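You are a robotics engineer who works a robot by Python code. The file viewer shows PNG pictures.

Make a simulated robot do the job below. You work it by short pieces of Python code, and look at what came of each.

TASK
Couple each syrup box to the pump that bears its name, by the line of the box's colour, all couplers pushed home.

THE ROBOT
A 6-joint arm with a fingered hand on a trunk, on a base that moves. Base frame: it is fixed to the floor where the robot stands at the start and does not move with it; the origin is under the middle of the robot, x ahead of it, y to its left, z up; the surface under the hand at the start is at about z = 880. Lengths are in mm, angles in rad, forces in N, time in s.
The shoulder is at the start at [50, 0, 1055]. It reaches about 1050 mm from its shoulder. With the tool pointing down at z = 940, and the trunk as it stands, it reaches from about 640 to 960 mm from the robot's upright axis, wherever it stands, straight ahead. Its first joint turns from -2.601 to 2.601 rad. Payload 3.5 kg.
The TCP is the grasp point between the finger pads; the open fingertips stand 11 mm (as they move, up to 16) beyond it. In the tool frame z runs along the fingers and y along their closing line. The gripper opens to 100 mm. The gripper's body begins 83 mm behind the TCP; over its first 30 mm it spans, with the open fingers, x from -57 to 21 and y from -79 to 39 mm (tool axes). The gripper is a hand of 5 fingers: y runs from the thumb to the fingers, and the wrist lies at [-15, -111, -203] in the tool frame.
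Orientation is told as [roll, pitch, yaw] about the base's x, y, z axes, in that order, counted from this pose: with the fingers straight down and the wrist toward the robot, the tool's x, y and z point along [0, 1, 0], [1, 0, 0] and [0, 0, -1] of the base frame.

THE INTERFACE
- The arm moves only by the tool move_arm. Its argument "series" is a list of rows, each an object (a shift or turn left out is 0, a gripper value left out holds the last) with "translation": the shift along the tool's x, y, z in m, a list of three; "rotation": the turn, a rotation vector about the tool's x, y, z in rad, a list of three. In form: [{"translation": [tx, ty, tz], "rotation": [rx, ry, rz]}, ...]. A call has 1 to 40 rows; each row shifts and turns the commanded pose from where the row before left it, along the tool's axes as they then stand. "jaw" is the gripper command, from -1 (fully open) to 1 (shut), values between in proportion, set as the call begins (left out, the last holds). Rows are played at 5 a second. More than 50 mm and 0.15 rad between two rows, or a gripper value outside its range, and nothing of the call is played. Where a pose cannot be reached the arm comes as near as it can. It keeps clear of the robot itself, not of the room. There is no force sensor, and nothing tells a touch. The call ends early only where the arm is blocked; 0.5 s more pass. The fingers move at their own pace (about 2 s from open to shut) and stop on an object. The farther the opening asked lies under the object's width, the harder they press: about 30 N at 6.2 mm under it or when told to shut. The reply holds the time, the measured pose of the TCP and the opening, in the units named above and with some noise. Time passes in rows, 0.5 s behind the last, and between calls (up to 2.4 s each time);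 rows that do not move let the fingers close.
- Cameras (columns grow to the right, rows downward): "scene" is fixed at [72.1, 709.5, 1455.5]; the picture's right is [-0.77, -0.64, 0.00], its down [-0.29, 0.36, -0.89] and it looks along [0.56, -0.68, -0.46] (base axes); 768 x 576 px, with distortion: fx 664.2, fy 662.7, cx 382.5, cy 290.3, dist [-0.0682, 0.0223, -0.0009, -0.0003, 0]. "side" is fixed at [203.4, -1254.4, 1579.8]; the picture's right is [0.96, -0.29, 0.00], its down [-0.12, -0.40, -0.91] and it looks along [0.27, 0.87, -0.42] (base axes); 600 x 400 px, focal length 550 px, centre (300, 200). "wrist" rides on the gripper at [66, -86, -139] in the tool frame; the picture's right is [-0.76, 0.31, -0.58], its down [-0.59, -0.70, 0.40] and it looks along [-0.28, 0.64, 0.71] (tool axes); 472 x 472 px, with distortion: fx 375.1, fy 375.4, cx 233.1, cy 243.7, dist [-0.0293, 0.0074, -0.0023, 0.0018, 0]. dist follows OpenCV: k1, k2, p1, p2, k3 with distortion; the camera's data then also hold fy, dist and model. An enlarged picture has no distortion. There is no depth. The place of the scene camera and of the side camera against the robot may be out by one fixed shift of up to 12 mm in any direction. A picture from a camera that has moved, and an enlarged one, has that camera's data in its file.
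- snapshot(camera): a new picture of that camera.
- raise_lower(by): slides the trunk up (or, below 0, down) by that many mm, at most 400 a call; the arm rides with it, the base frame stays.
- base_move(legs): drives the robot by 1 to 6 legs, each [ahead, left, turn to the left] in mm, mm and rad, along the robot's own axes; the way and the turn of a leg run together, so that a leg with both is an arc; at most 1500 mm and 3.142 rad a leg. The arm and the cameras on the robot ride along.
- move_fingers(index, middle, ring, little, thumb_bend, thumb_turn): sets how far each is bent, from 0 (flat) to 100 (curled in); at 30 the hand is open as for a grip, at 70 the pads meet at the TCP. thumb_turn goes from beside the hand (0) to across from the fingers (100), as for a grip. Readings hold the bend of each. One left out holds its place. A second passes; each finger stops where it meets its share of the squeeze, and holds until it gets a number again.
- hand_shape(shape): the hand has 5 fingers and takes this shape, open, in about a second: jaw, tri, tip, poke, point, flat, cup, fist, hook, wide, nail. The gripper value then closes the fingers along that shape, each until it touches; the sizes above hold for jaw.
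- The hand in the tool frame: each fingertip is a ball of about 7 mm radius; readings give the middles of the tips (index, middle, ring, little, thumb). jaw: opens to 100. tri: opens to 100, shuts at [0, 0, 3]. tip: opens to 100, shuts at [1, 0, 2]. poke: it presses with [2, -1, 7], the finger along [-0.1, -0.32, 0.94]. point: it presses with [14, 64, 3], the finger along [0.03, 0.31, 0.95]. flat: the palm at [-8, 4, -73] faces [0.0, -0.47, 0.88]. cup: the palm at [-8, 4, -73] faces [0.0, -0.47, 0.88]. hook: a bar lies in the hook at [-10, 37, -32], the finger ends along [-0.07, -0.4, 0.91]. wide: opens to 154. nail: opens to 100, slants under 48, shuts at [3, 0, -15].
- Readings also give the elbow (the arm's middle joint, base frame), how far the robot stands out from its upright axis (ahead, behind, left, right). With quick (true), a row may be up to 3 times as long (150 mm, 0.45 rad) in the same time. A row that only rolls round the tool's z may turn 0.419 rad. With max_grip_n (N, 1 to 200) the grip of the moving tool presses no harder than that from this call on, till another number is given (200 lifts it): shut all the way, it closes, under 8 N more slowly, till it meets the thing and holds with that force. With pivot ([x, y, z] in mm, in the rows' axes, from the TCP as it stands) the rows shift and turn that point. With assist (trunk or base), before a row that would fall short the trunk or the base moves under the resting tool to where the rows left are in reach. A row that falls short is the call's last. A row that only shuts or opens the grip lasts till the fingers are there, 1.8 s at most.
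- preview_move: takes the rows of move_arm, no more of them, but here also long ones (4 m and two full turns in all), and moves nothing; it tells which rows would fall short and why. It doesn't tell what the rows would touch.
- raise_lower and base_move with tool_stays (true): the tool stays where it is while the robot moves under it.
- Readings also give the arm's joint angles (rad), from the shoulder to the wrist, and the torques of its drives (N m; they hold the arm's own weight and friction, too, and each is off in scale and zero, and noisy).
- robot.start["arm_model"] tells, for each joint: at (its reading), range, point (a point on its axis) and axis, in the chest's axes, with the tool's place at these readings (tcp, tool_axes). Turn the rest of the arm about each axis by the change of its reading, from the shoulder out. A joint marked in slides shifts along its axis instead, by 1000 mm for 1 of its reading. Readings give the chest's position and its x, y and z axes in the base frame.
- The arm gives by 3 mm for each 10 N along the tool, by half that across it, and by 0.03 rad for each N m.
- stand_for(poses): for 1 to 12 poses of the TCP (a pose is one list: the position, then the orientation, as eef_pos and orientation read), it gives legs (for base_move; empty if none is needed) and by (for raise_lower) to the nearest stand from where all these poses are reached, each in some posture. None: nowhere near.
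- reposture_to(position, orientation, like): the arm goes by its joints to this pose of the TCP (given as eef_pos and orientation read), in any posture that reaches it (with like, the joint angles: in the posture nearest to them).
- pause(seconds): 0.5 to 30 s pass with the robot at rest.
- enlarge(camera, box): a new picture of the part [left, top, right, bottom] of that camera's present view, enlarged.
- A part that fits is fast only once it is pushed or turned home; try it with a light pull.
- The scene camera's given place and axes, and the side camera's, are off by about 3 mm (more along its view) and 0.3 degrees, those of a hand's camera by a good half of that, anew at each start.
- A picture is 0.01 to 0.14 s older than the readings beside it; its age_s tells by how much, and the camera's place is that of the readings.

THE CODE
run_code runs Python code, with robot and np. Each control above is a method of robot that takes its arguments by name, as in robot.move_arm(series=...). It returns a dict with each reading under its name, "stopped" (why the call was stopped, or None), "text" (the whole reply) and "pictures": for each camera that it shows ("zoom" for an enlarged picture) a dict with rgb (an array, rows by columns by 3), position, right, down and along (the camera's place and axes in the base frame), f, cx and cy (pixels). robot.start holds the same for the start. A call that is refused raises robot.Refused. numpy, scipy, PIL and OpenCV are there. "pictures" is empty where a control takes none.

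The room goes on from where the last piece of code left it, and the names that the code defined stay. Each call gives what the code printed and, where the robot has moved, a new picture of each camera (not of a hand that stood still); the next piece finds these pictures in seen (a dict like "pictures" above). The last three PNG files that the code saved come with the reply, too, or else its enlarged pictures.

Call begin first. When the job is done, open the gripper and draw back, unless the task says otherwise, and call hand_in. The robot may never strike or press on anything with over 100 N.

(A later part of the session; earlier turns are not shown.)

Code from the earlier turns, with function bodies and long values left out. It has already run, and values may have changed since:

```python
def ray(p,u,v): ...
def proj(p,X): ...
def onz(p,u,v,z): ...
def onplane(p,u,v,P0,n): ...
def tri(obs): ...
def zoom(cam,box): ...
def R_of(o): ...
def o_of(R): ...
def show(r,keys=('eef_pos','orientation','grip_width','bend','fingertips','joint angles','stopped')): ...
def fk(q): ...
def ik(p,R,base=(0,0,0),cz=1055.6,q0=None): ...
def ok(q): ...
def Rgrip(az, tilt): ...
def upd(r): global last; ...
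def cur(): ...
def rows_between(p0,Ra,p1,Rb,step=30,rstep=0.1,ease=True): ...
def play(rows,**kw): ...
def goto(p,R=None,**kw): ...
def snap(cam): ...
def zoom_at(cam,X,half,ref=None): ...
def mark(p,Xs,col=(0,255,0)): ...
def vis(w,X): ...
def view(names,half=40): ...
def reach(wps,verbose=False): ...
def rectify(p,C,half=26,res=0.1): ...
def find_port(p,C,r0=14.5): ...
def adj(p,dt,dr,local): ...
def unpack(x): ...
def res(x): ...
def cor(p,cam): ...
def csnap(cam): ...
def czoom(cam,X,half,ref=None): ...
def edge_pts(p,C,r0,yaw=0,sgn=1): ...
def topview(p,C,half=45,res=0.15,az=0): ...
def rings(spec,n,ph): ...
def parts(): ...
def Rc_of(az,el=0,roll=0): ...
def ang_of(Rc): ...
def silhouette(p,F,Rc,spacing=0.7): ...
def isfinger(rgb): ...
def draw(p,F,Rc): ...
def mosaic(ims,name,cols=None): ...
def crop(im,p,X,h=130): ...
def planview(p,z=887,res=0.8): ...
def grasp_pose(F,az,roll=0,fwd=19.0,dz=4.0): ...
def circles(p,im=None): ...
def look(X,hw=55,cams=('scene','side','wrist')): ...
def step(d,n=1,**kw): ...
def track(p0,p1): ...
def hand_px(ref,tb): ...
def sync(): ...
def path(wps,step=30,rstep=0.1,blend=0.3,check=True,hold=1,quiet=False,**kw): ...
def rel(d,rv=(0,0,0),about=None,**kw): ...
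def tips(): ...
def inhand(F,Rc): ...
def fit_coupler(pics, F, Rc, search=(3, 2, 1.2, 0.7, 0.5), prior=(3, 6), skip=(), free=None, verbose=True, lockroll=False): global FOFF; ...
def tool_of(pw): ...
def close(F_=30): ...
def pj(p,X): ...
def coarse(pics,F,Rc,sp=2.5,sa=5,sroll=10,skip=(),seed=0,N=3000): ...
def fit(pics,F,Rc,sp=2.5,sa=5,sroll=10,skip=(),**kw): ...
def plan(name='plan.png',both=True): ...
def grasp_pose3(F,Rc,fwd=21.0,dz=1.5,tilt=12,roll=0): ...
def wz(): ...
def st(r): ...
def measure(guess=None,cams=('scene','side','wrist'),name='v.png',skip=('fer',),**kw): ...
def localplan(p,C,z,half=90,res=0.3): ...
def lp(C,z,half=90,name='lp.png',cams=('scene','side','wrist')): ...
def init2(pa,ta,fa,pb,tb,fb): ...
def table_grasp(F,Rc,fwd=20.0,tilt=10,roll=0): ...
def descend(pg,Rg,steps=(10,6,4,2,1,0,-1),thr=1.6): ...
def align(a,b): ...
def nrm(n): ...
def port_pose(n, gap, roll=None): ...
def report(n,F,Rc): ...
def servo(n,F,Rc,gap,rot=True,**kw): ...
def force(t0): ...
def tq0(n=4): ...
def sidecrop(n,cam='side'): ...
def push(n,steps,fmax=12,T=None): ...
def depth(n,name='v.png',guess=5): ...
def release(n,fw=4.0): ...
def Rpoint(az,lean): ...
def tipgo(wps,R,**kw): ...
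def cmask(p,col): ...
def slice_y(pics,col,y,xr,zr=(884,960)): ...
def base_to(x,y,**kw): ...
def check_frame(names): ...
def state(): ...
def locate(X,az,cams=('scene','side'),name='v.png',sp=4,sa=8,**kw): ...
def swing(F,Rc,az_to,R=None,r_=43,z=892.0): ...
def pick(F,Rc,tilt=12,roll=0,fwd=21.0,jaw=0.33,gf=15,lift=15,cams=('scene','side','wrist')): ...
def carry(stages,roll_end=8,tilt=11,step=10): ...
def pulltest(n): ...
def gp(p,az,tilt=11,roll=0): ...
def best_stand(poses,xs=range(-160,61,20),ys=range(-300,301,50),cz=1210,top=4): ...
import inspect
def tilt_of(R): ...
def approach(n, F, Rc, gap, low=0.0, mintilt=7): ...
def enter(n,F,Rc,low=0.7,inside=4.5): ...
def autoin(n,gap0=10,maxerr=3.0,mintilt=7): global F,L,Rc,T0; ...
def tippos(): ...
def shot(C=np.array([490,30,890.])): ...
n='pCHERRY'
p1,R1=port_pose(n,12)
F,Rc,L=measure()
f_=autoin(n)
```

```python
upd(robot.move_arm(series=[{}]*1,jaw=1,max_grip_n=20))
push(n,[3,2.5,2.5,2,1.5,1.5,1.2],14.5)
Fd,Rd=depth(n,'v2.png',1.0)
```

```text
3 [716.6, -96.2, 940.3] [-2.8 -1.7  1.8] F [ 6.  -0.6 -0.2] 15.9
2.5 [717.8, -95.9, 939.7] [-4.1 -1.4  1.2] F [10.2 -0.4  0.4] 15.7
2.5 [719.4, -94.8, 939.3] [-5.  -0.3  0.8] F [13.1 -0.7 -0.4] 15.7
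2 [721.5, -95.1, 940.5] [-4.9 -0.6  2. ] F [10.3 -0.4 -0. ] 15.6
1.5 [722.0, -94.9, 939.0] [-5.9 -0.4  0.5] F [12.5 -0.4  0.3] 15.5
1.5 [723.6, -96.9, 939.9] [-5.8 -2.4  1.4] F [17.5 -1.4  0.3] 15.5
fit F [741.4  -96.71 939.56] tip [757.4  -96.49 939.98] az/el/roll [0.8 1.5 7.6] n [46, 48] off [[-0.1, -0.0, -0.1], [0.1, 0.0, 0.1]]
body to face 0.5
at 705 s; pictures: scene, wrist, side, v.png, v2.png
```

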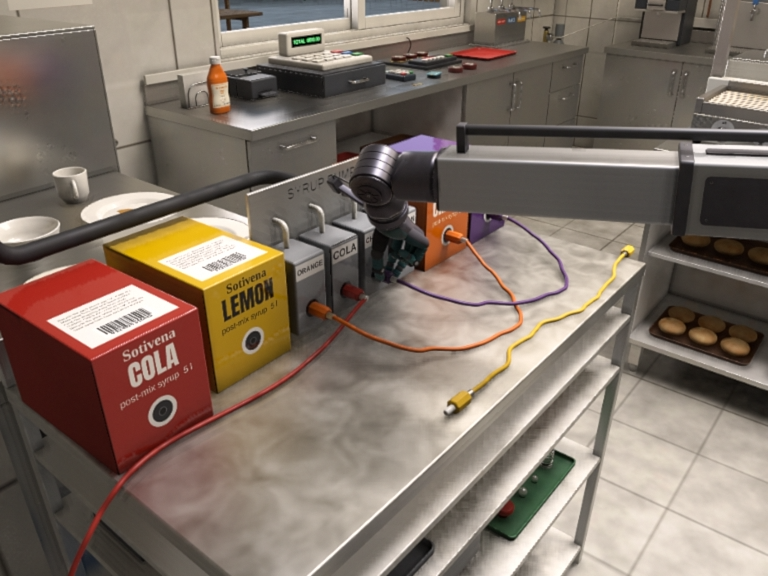

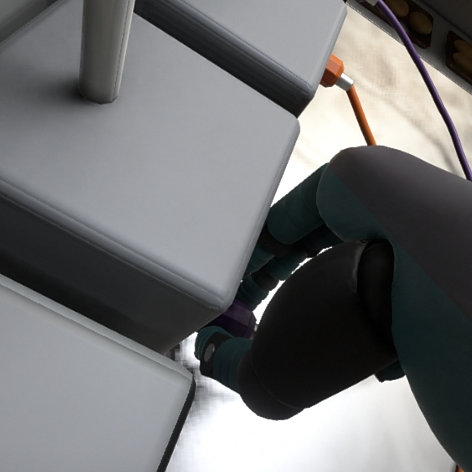

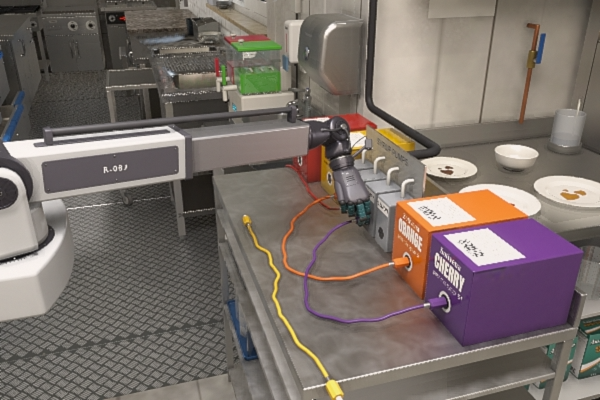

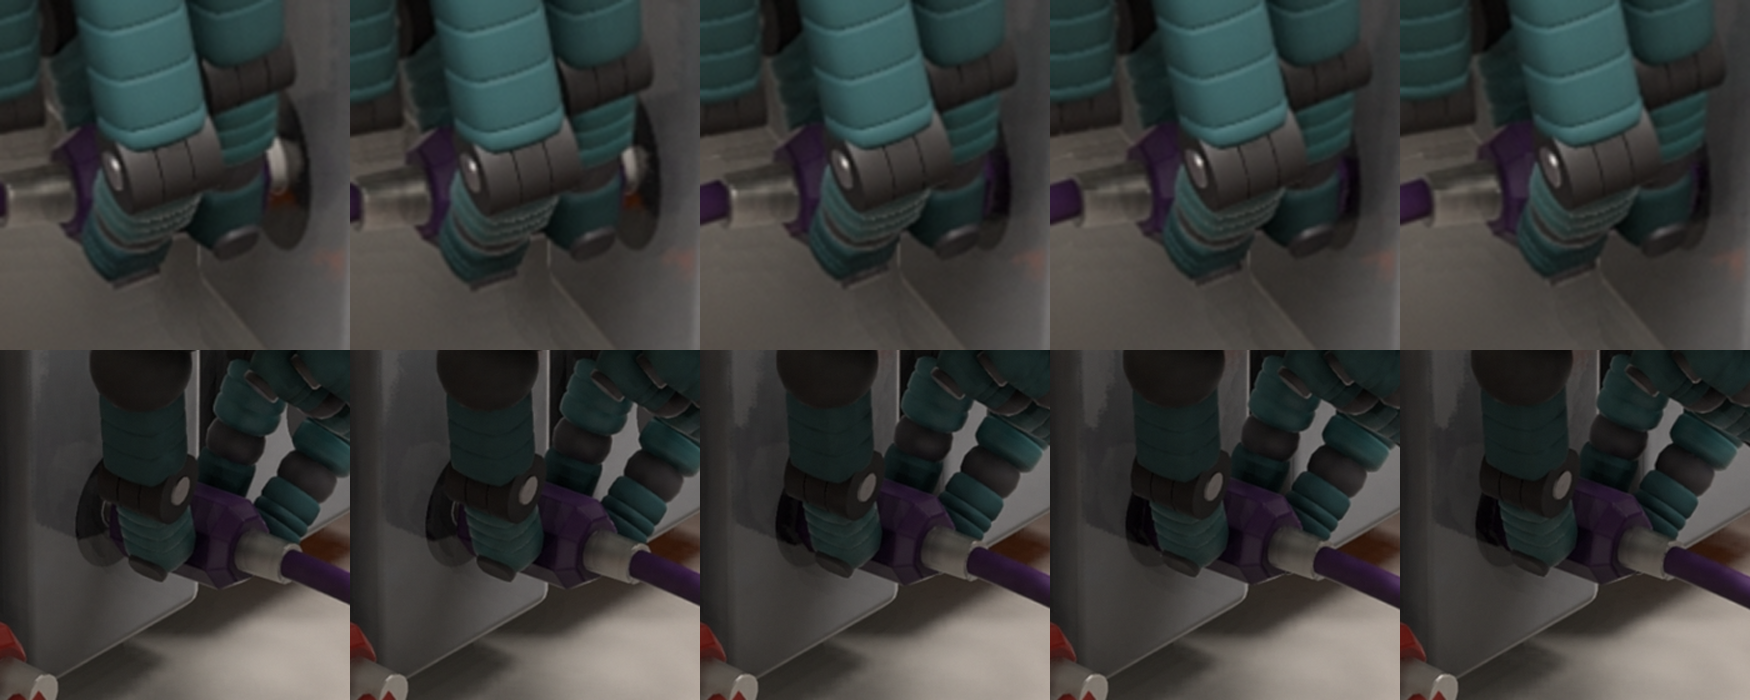

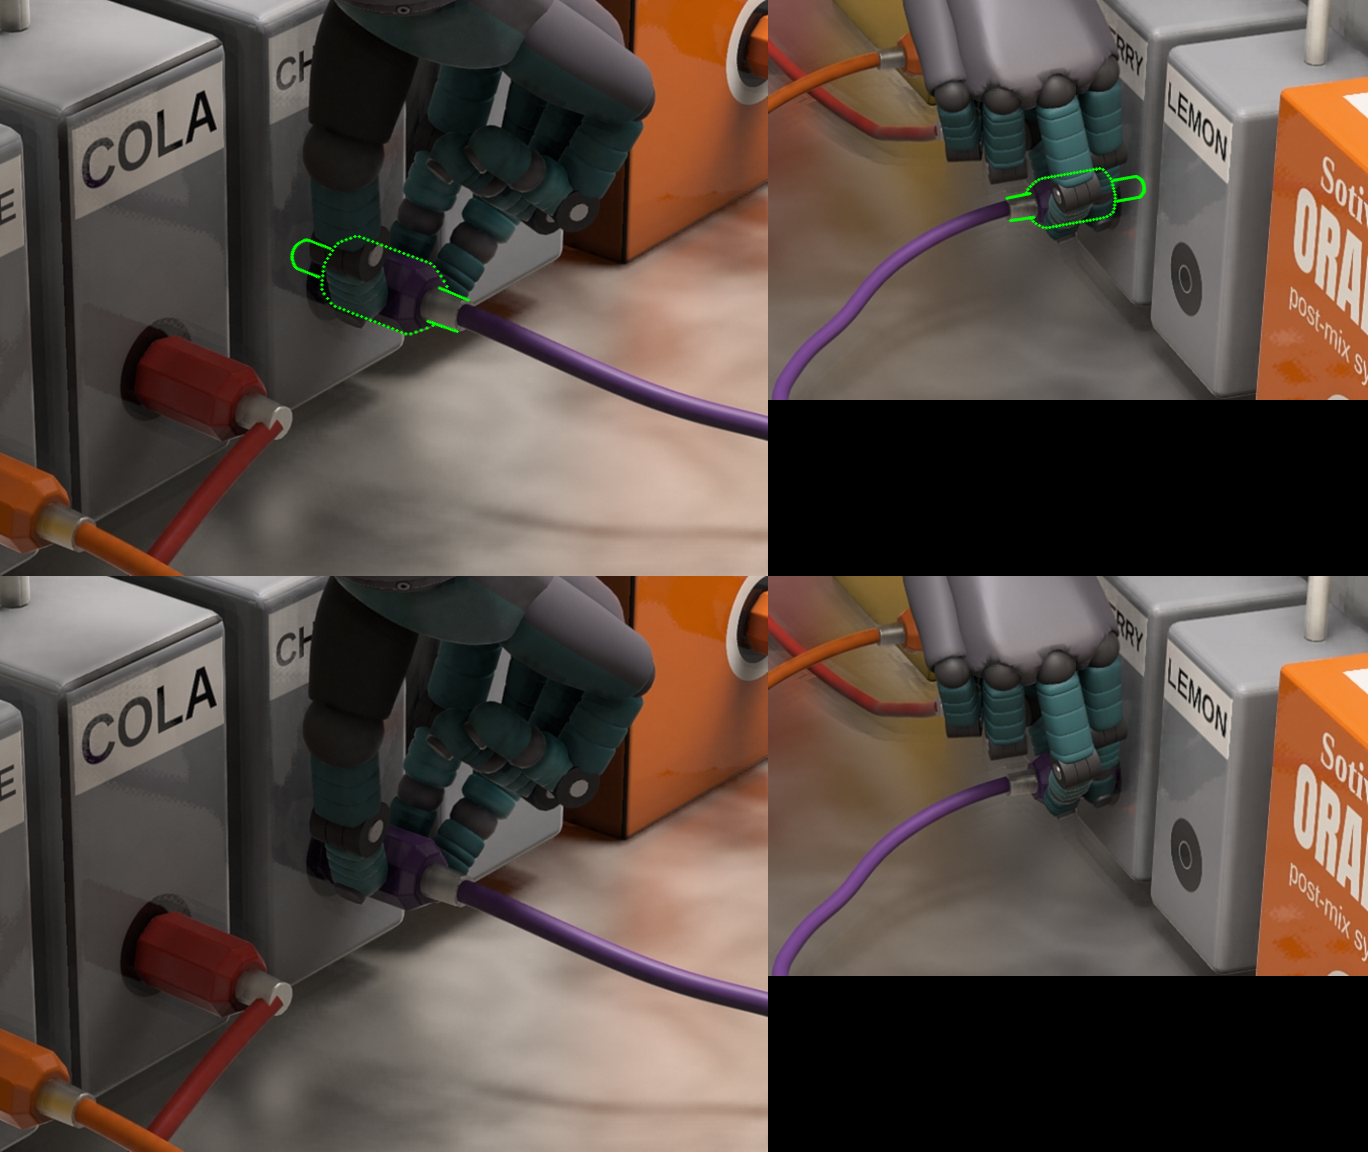

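```python
im=pulltest(n)
release(n,3.5)
Fd,Rd=depth(n,'v2.png',0.7)
plan()
```

```text
pull [ 1.5 -1.4  0.3]
pull [-2.1 -0.1 -0.8]
pull [-4.4 -0.5 -0.5]
at [ 636.2  -95.4 1049.2] err [-3.7 -0.7  0.7] rot err [ 0.1  -0.07 -0.07] w 34.8 tq [-0.24, 15.3, -1.49, 2.76, -0.45, -0.15, -0.03]
fit F [741.48 -96.27 939.25] tip [757.47 -96.26 939.7 ] az/el/roll [ 0.   1.6 13. ] n [75, 94] off [[-0.0, 0.0, -0.0], [0.0, -0.0, 0.0]]
body to face 0.42
at 716 s; pictures: scene, wrist, side, v2.png, plan.png
```

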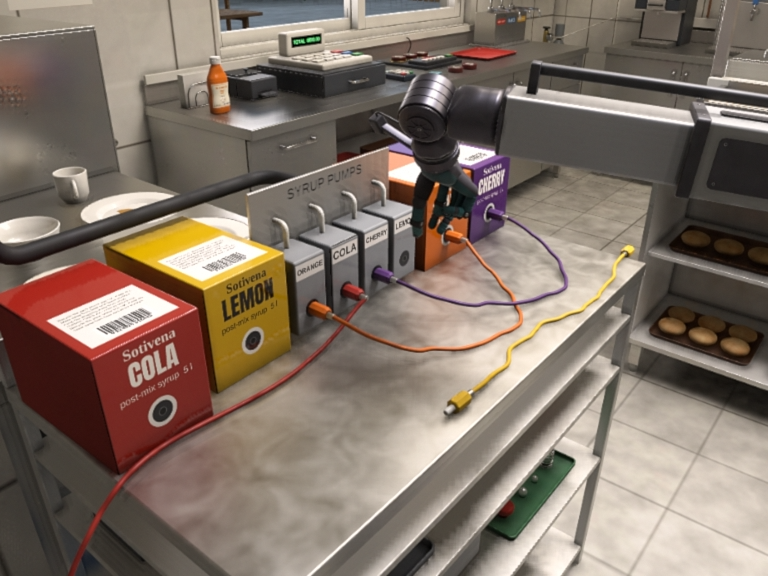

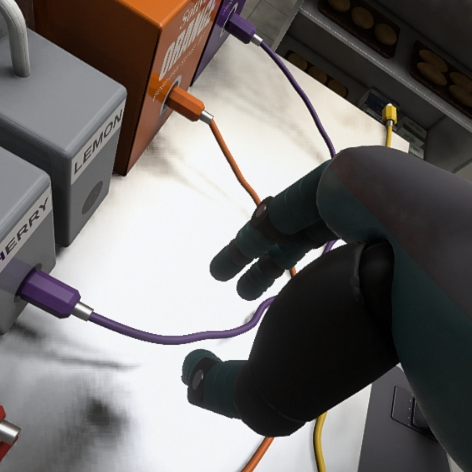

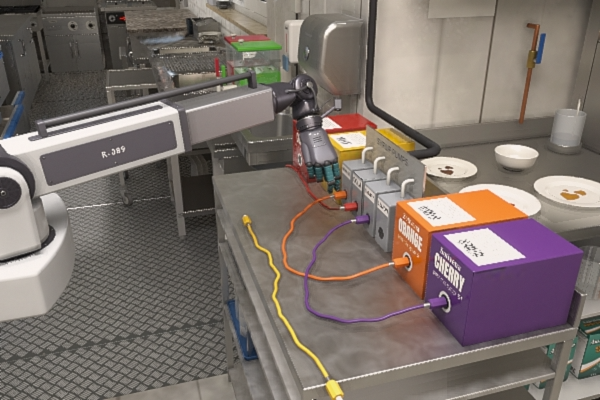

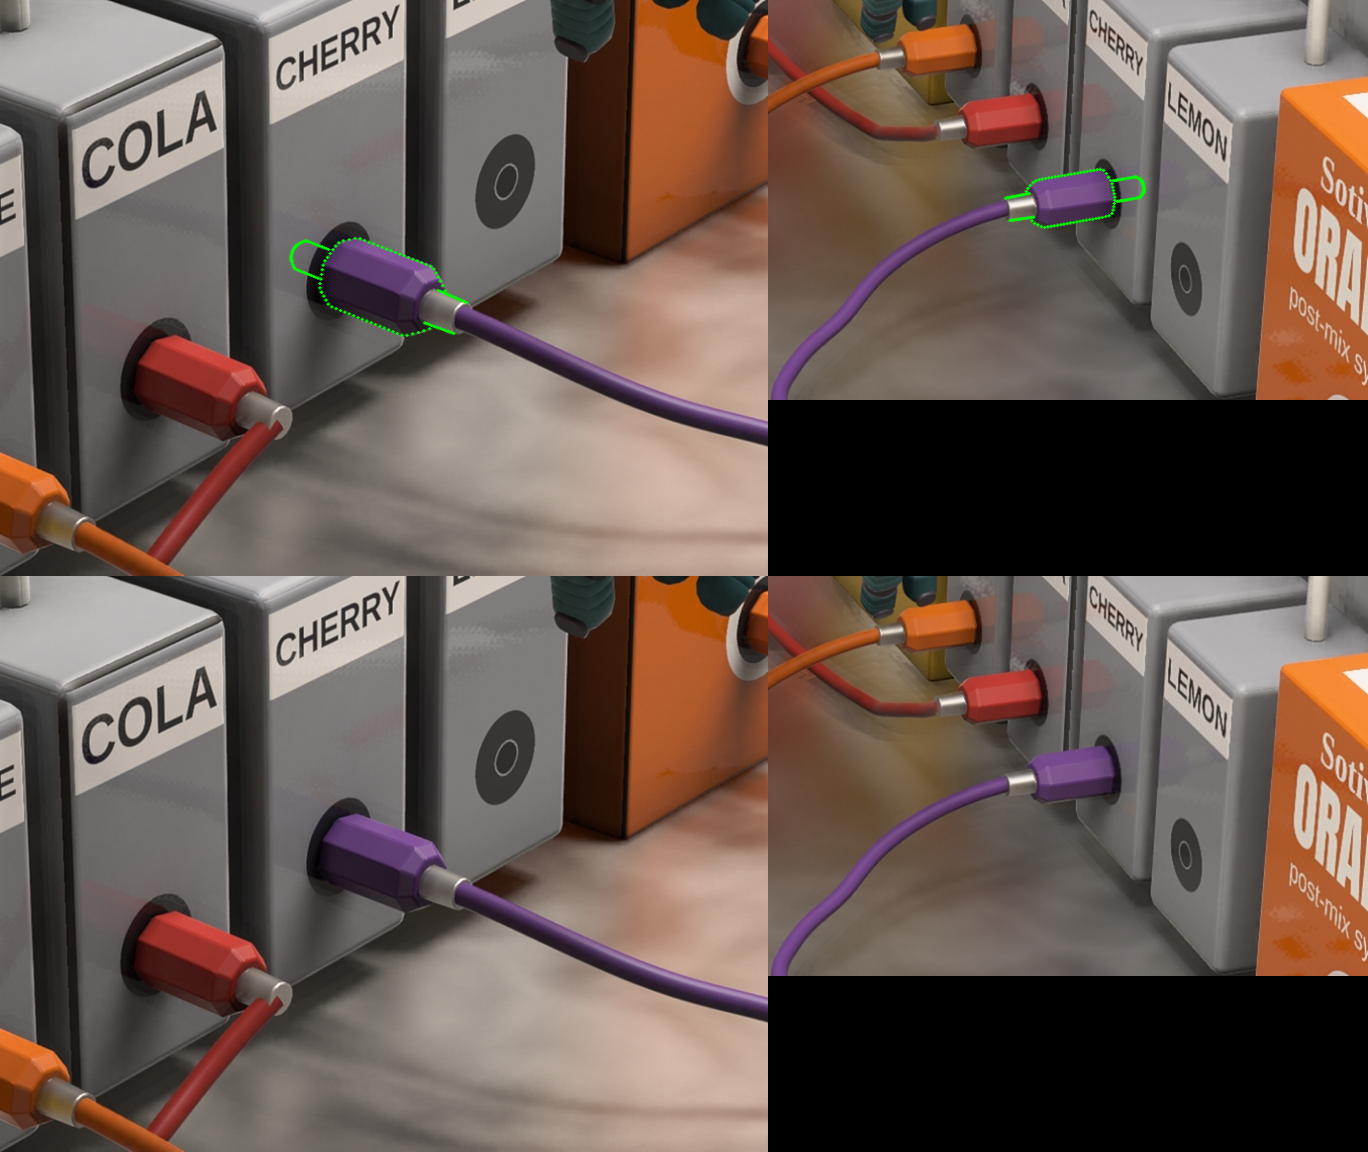

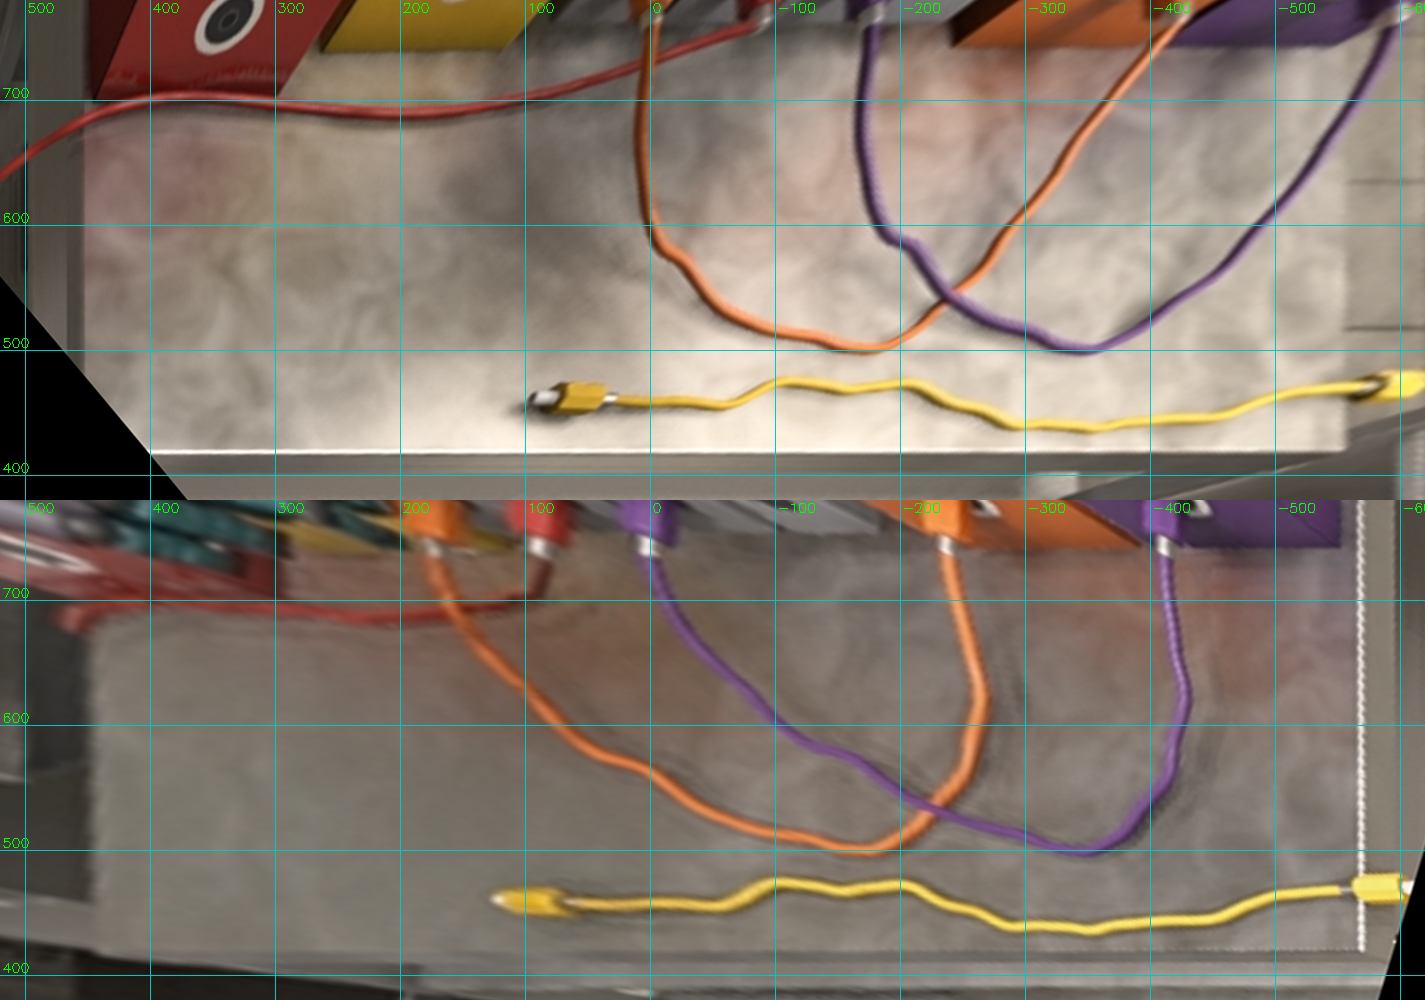

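```python
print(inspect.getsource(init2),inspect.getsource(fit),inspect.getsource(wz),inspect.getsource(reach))
Fg=np.array([665,555,775.]);Rcg=Rc_of(95,-57)
pg,Rg=grasp_pose3(Fg,Rcg,20.5,1.0,13)
print(pg,'wrist',pg+Rg@np.array([-15,-111,-203.]),'cam',pg+Rg@np.array([66,-86,-139.]))
poses=[(pg,Rg),(pg+80*Rcg[:,2],Rg),gp([600,540,920],85),gp([580,440,910],45),gp([640,371,940],0,11,8),gp([688,371,940],0,11,8)]
for b in [(0,200),(-50,200),(-100,200),(-100,300),(-50,300),(0,300),(-100,100),(-50,100),(-150,300)]:
    print(b,[round(ok(ik(p,R,(b[0],b[1],0),1210)),2) for p,R in poses])
```

```text
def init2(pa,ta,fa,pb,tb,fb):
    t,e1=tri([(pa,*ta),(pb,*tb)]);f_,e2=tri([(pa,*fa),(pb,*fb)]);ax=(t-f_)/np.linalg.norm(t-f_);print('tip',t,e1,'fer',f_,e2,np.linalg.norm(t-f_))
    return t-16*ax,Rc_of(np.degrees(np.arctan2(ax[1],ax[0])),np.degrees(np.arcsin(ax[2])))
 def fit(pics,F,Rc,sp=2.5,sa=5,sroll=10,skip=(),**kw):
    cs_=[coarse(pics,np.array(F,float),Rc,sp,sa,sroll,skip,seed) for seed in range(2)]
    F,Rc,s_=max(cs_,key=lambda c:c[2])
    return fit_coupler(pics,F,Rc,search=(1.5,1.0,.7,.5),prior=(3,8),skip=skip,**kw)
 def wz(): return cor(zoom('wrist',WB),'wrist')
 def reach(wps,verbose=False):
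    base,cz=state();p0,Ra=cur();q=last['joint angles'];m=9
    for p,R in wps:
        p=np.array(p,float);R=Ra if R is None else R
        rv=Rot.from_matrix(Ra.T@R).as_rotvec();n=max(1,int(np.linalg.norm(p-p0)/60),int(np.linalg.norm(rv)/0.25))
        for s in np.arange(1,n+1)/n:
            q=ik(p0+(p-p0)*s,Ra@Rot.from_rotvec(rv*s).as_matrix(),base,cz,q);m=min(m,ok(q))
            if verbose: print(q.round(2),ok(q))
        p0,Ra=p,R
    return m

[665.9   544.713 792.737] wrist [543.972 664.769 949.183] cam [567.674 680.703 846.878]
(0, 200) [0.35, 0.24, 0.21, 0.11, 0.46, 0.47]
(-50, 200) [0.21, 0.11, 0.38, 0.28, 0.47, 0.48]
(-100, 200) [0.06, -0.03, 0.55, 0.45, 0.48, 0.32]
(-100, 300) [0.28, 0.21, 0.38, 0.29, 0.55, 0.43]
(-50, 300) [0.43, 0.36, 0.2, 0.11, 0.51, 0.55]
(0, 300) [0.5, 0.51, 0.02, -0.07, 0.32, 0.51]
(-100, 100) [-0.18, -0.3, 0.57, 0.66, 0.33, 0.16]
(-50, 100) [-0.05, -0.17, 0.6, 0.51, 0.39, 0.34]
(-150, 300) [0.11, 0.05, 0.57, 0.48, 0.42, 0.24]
at 716 s; pictures: none, as the robot has not moved
```

```python
goto([545,-110,1090],Rc_of(25)@Rgrip(0,10),step=30)
base_to(-70,260)
R1=Rc_of(90,-20)@Rgrip(0,12)
path([(np.array([610,500,1060.]),Rc_of(70,-5)@Rgrip(0,10)),(np.array([650,600,950.]),R1)],step=30)
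wa=csnap('wrist')
mosaic([wa],'v.png',1)
```

```text
at [ 543.4 -110.  1092. ] err [-1.6  0.   2. ] rot err [-0.14 -0.1   0.03] w 34.8 tq [-0.31, 11.15, -0.77, 4.15, -0.58, 0.05, 0.03]
[-70.2, 263.4, 0.009] [-68.8, 266.1, 1211.7] [573.9, 409.4, 1090.6]
at [650.3 599.9 949.9] err [ 0.3 -0.1 -0.1] rot err [ 0.15 -0.11  0.06] w 34.8 tq [0.04, 15.39, -0.82, -2.16, -0.27, 0.56, 0.0]
at 726 s; pictures: scene, wrist, side, v.png
```

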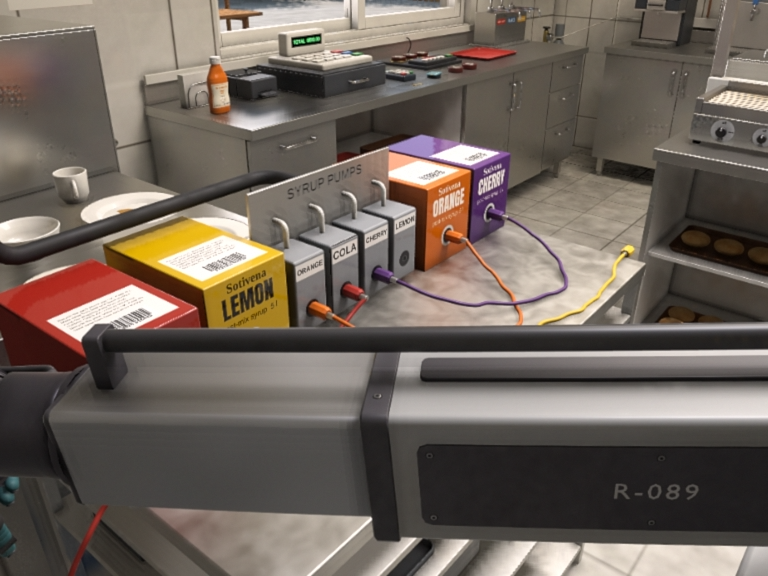

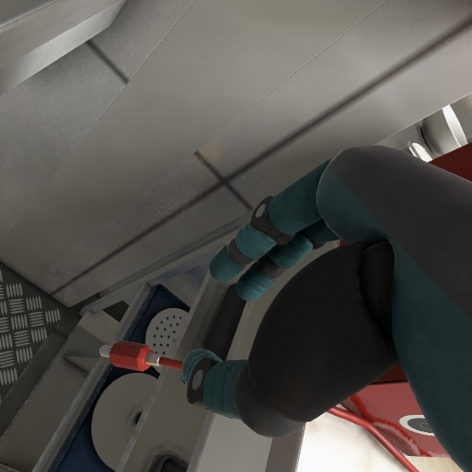

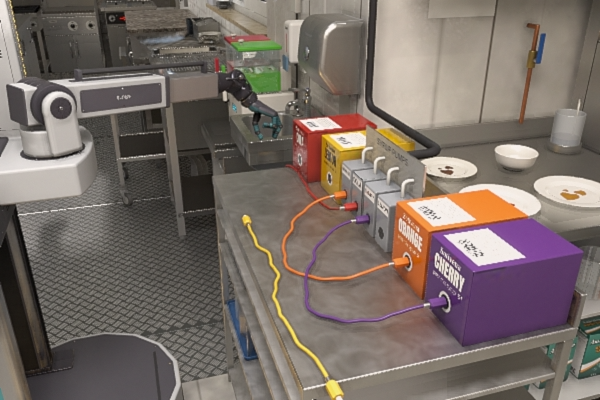

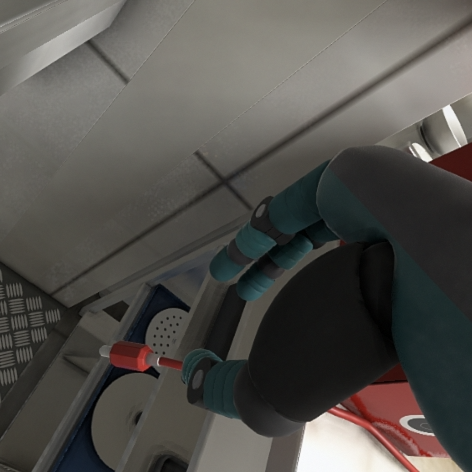

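```python
za=cor(zoom('wrist',[60,295,180,415]),'wrist')
goto([560,570,930],Rc_of(90,-25)@Rgrip(0,12),step=25)
wb=csnap('wrist')
goto([670,560,930],Rc_of(90,-40)@Rgrip(0,12),step=25)
wc=csnap('wrist')
mosaic([wa,wb,wc],'v.png',3);mosaic([za],'v2.png',1)
```

```text
at [560.2 570.7 929.7] err [ 0.2  0.7 -0.3] rot err [ 0.28 -0.17 -0.34] w 34.8 tq [-0.73, 13.69, -0.98, -3.54, -0.31, 0.19, 0.03]
at [671.1 559.7 931.6] err [ 1.1 -0.3  1.6] rot err [ 0.15 -0.06 -0.06] w 34.8 tq [-1.01, 14.99, -1.31, -3.43, -0.65, 0.25, 0.11]
at 729 s; pictures: scene, wrist, side, v.png, v2.png
```

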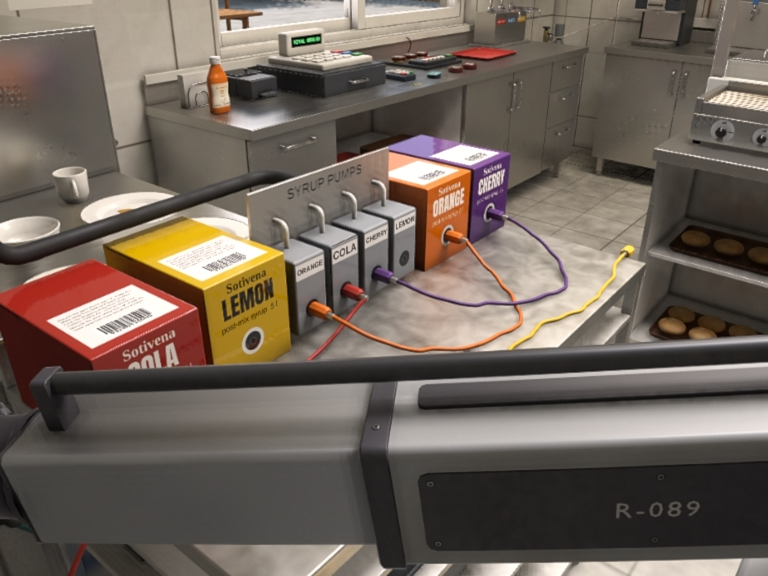

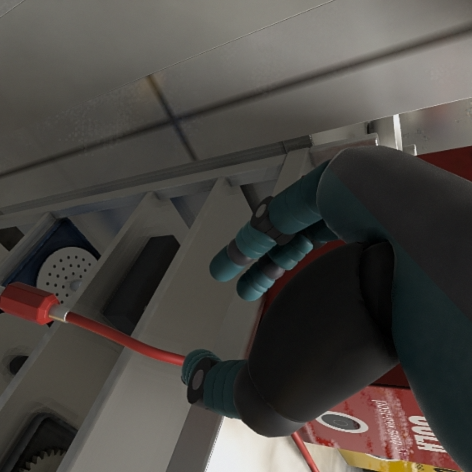

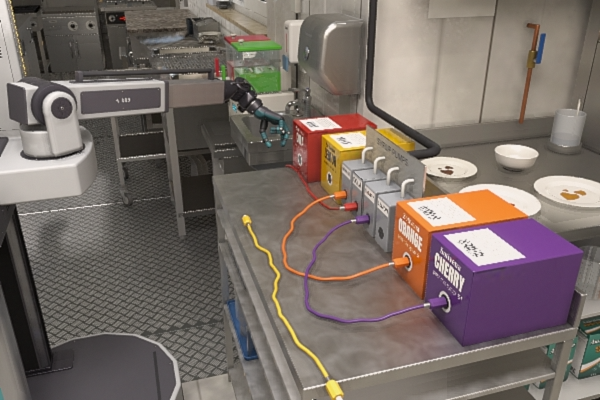

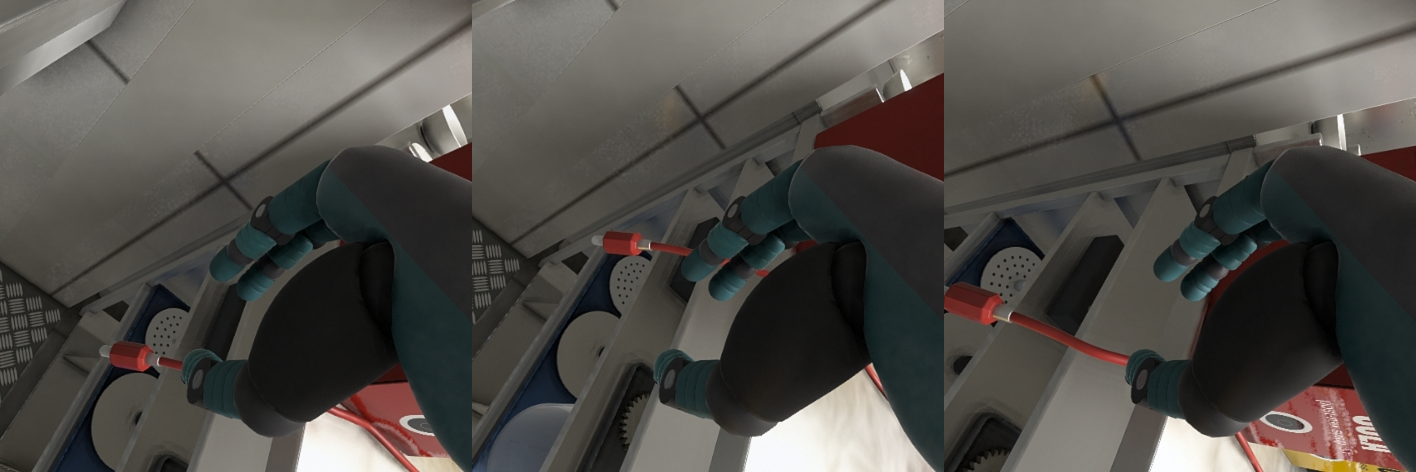

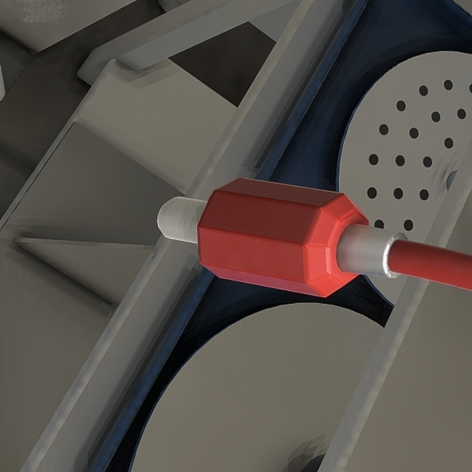

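```python
F,Rc=init2(wa,(101,350),(157,360),wb,(121,240),(176,246))
print(F,ang_of(Rc))
goto([650,575,905],Rc_of(90,-50)@Rgrip(0,12),step=25)
zc=czoom('wrist',F-17*Rc[:,0],60)
goto([600,610,880],Rc_of(90,-55)@Rgrip(0,12),step=25)
zd=czoom('wrist',F-17*Rc[:,0],60)
F,Rc,ims=fit([za,zc,zd],F,Rc,sp=3,sa=5,sroll=22)
mosaic(ims,'v.png',3)
print(cur()[0]+cur()[1]@np.array([66,-86,-139.]))
```

```text
tip [677.752 575.088 742.071] [0.62, 0.62] fer [679.084 544.837 793.564] [0.51, 0.51] 59.73627265161666
[678.109 566.985 755.863] [ 92.522 -59.543   0.   ]
at [650.6 575.2 903.7] err [ 0.6  0.2 -1.3] rot err [-0.16  0.   -0.11] w 34.8 tq [-0.86, 15.74, -1.27, -5.81, -0.67, -0.05, 0.11]
at [599.2 609.9 879.5] err [-0.8 -0.1 -0.5] rot err [ 0.03 -0.06  0.17] w 34.8 tq [-0.51, 15.53, -0.91, -6.01, -0.66, -0.24, -0.02]
fit F [674.7  570.57 762.46] tip [674.31 578.56 748.61] az/el/roll [ 92.8 -60.   -5.1] n [133, 157, 160] off [[0.7, -2.1, 1.9], [0.3, 0.8, -0.8], [-1.3, 1.7, -0.4]]
[512.715 752.68  936.131]
at 732 s; pictures: scene, wrist, side, v.png
```

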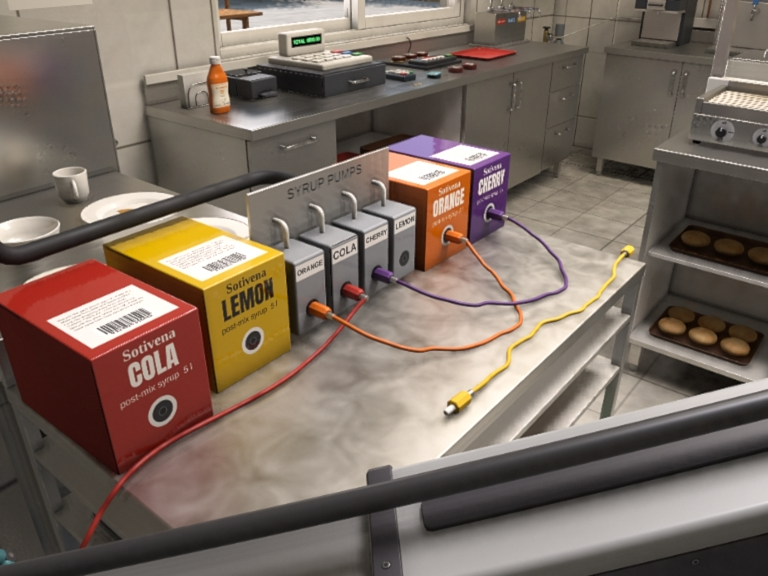

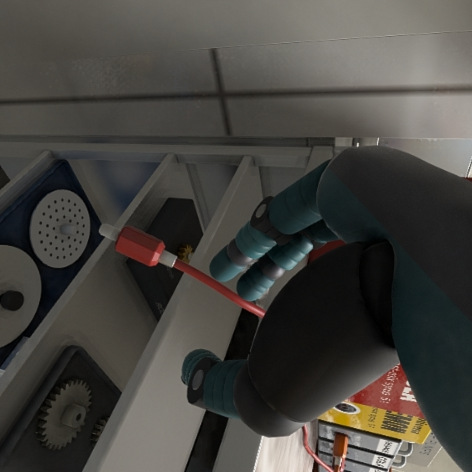

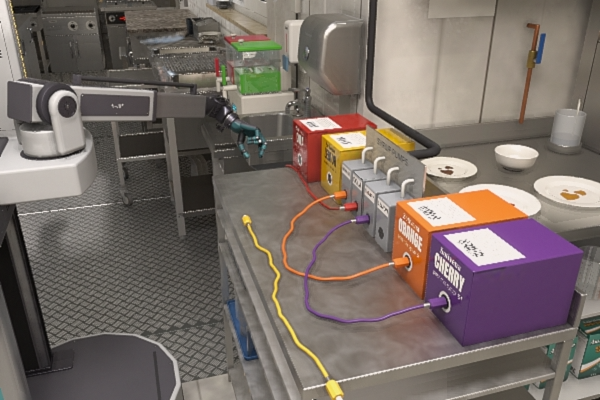

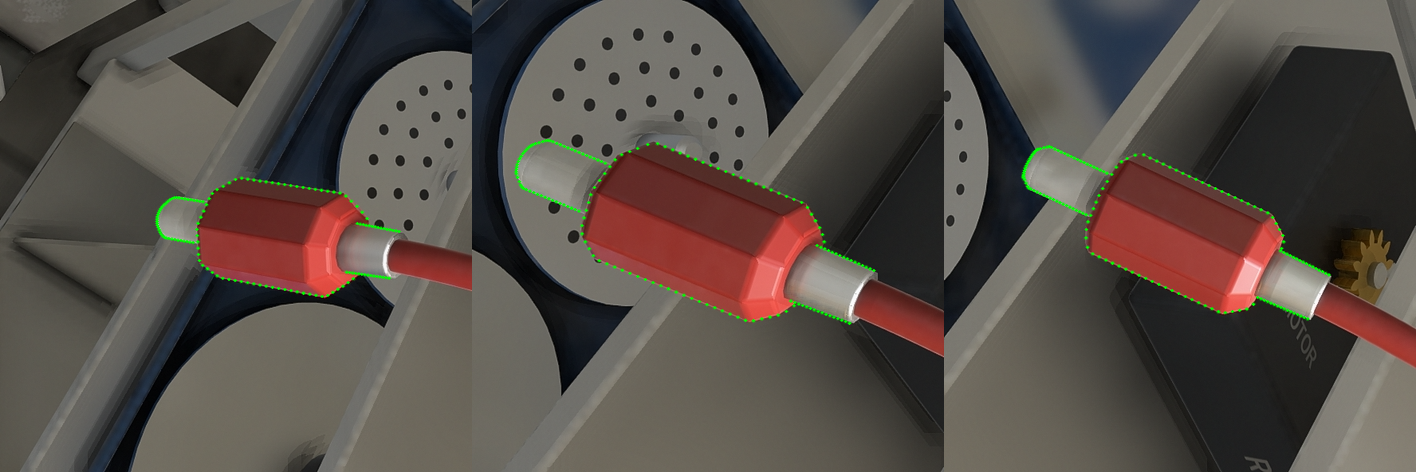

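```python
pg,Rg=grasp_pose3(F,Rc,20.0,0.5,13,roll=-5)
print(pg,'wrist',pg+Rg@np.array([-15,-111,-203.]),'cam',pg+Rg@np.array([66,-86,-139.]))
z=cor(zoom('side',[190,90,310,190]),'side');mosaic([z],'v.png',1)
print(ok(ik(pg,Rg,(-70,263,0),1211)))
```

```text
[675.116 561.001 780.026] wrist [541.532 683.888 924.279] cam [569.746 695.761 822.569]
0.22
at 732 s; pictures: v.png
```

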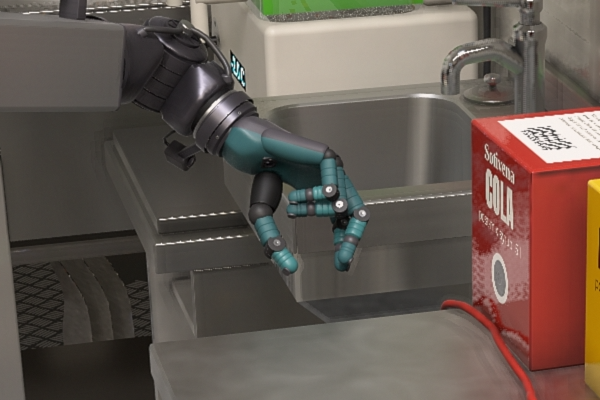

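```python
Rl=Rc_of(150,0)@Rgrip(0,0)
print(reach([(np.array([600,590,1000.]),Rc_of(100,-20)@Rgrip(0,10)),(np.array([600,600,1010.]),Rl)],True))
path([(np.array([600,590,1000.]),Rc_of(100,-20)@Rgrip(0,10)),(np.array([600,600,1010.]),Rl)],step=25)
s1=csnap('wrist')
goto([680,650,1000],Rl,step=25);s2=csnap('wrist')
mosaic([s1,s2],'v.png',2)
```

```text
[-0.67  1.44  0.    0.17 -0.75 -1.17  0.63] 0.65
[-0.56  1.56  0.    0.12 -0.44 -1.03  0.46] 0.48
[-0.5   1.57  0.    0.11 -0.15 -0.94  0.05] 0.45
[-0.43  1.57  0.    0.12  0.17 -0.96 -0.39] 0.48
[-0.37  1.57  0.    0.14  0.43 -1.08 -0.78] 0.56
0.45
at [ 600.   599.7 1010.6] err [ 0.  -0.3  0.6] rot err [ 0.04 -0.16 -0.18] w 34.8 tq [-0.1, 14.2, -0.73, 0.07, 0.86, 0.33, -0.06]
at [678.9 650.4 998.5] err [-1.1  0.4 -1.5] rot err [-0.1   0.06  0.1 ] w 34.8 tq [-0.46, 17.37, -1.12, -0.62, 0.8, 0.48, -0.02]
at 738 s; pictures: scene, wrist, side, v.png
```

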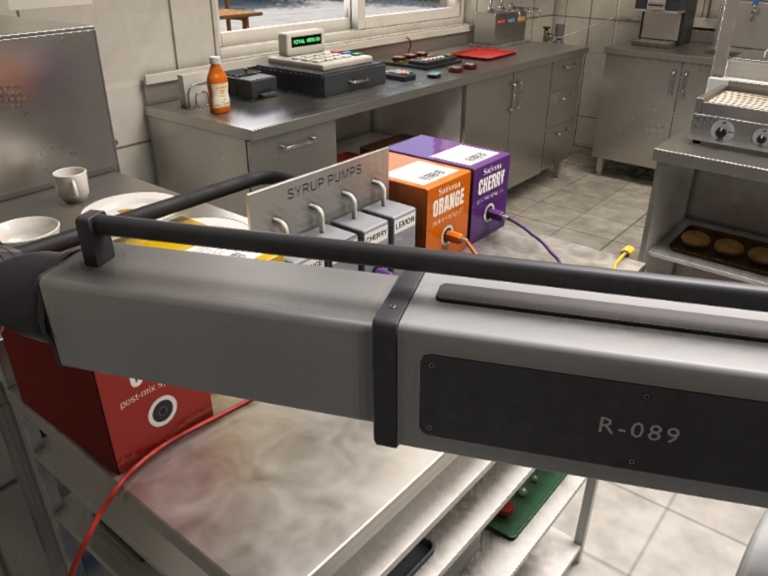

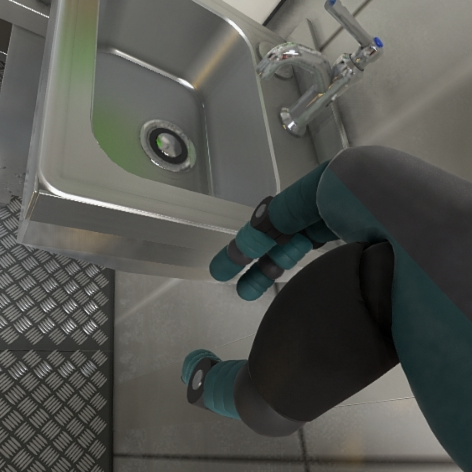

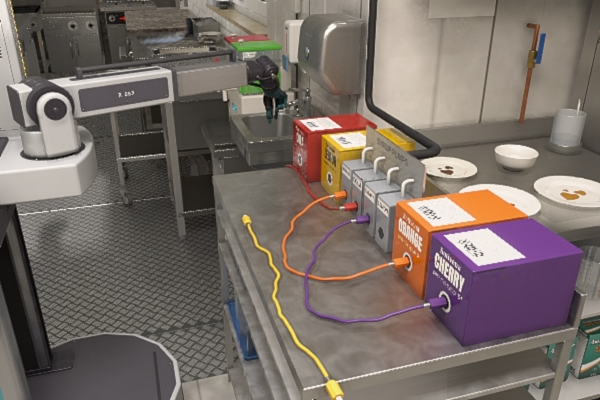

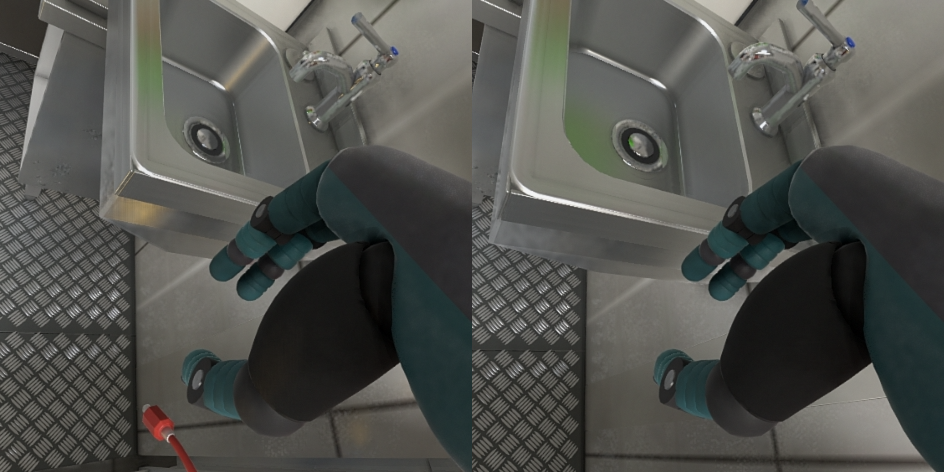

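```python
print(tri([(s1,135,171),(s2,38,193)]),tri([(s1,101,216),(s2,18,241)]),tri([(s1,24,186),(s2,0,205)]))
```

```text
(array([611.826, 769.787, 879.301]), [0.23, 0.23]) (array([612.369, 775.086, 779.488]), [0.9, 0.9]) (array([ 599.412, 1150.12 ,  192.233]), [18.24, 18.24])
at 738 s; pictures: none, as the robot has not moved
```

```python
up=Rc[:,2];Fh=F.copy();Rch=Rc.copy()
path([(np.array([640,600,990.]),Rc_of(110,-10)@Rgrip(0,8)),(np.array([650,580,900.]),Rc_of(92,-50)@Rgrip(0,12)),(pg+35*up+[-30,0,25],Rg)],step=25,jaw=0.25)
z1=czoom('wrist',F-17*Rc[:,0],65)
goto(pg+32*up+[25,0,0],Rg,step=15);z2=czoom('wrist',F-17*Rc[:,0],70)
goto(pg+26*up,Rg,step=10);z3=czoom('wrist',F-17*Rc[:,0],75)
F,Rc,ims=fit([z1,z2,z3],F,Rc,sp=2.5,sa=3,sroll=8,skip=('fer',))
mosaic(ims,'v.png',3)
```

```text
at [641.1 590.5 822. ] err [ 0.5 -0.5 -0.5] rot err [-0.05 -0.2   0.07] w 36.3 tq [-0.02, 15.89, -1.08, -8.04, -0.71, -0.2, 0.02]
at [695.5 587.7 796.7] err [-0.4 -0.7  0.7] rot err [0.14 0.05 0.14] w 36.3 tq [-0.21, 16.68, -1.33, -9.6, -0.78, -0.19, 0.04]
at [670.3 582.4 793.3] err [-1.4 -0.9  0.3] rot err [ 0.17 -0.17  0.25] w 36.3 tq [-0.15, 16.44, -0.58, -9.0, -0.73, -0.35, 0.09]
fit F [673.99 572.52 761.43] tip [673.63 580.48 747.56] az/el/roll [ 92.6 -60.1  -7.3] n [130, 110, 126] off [[-1.2, -0.4, 0.3], [0.2, 1.2, 0.2], [0.8, -0.5, -0.4]]
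at 747 s; pictures: scene, wrist, side, v.png
```

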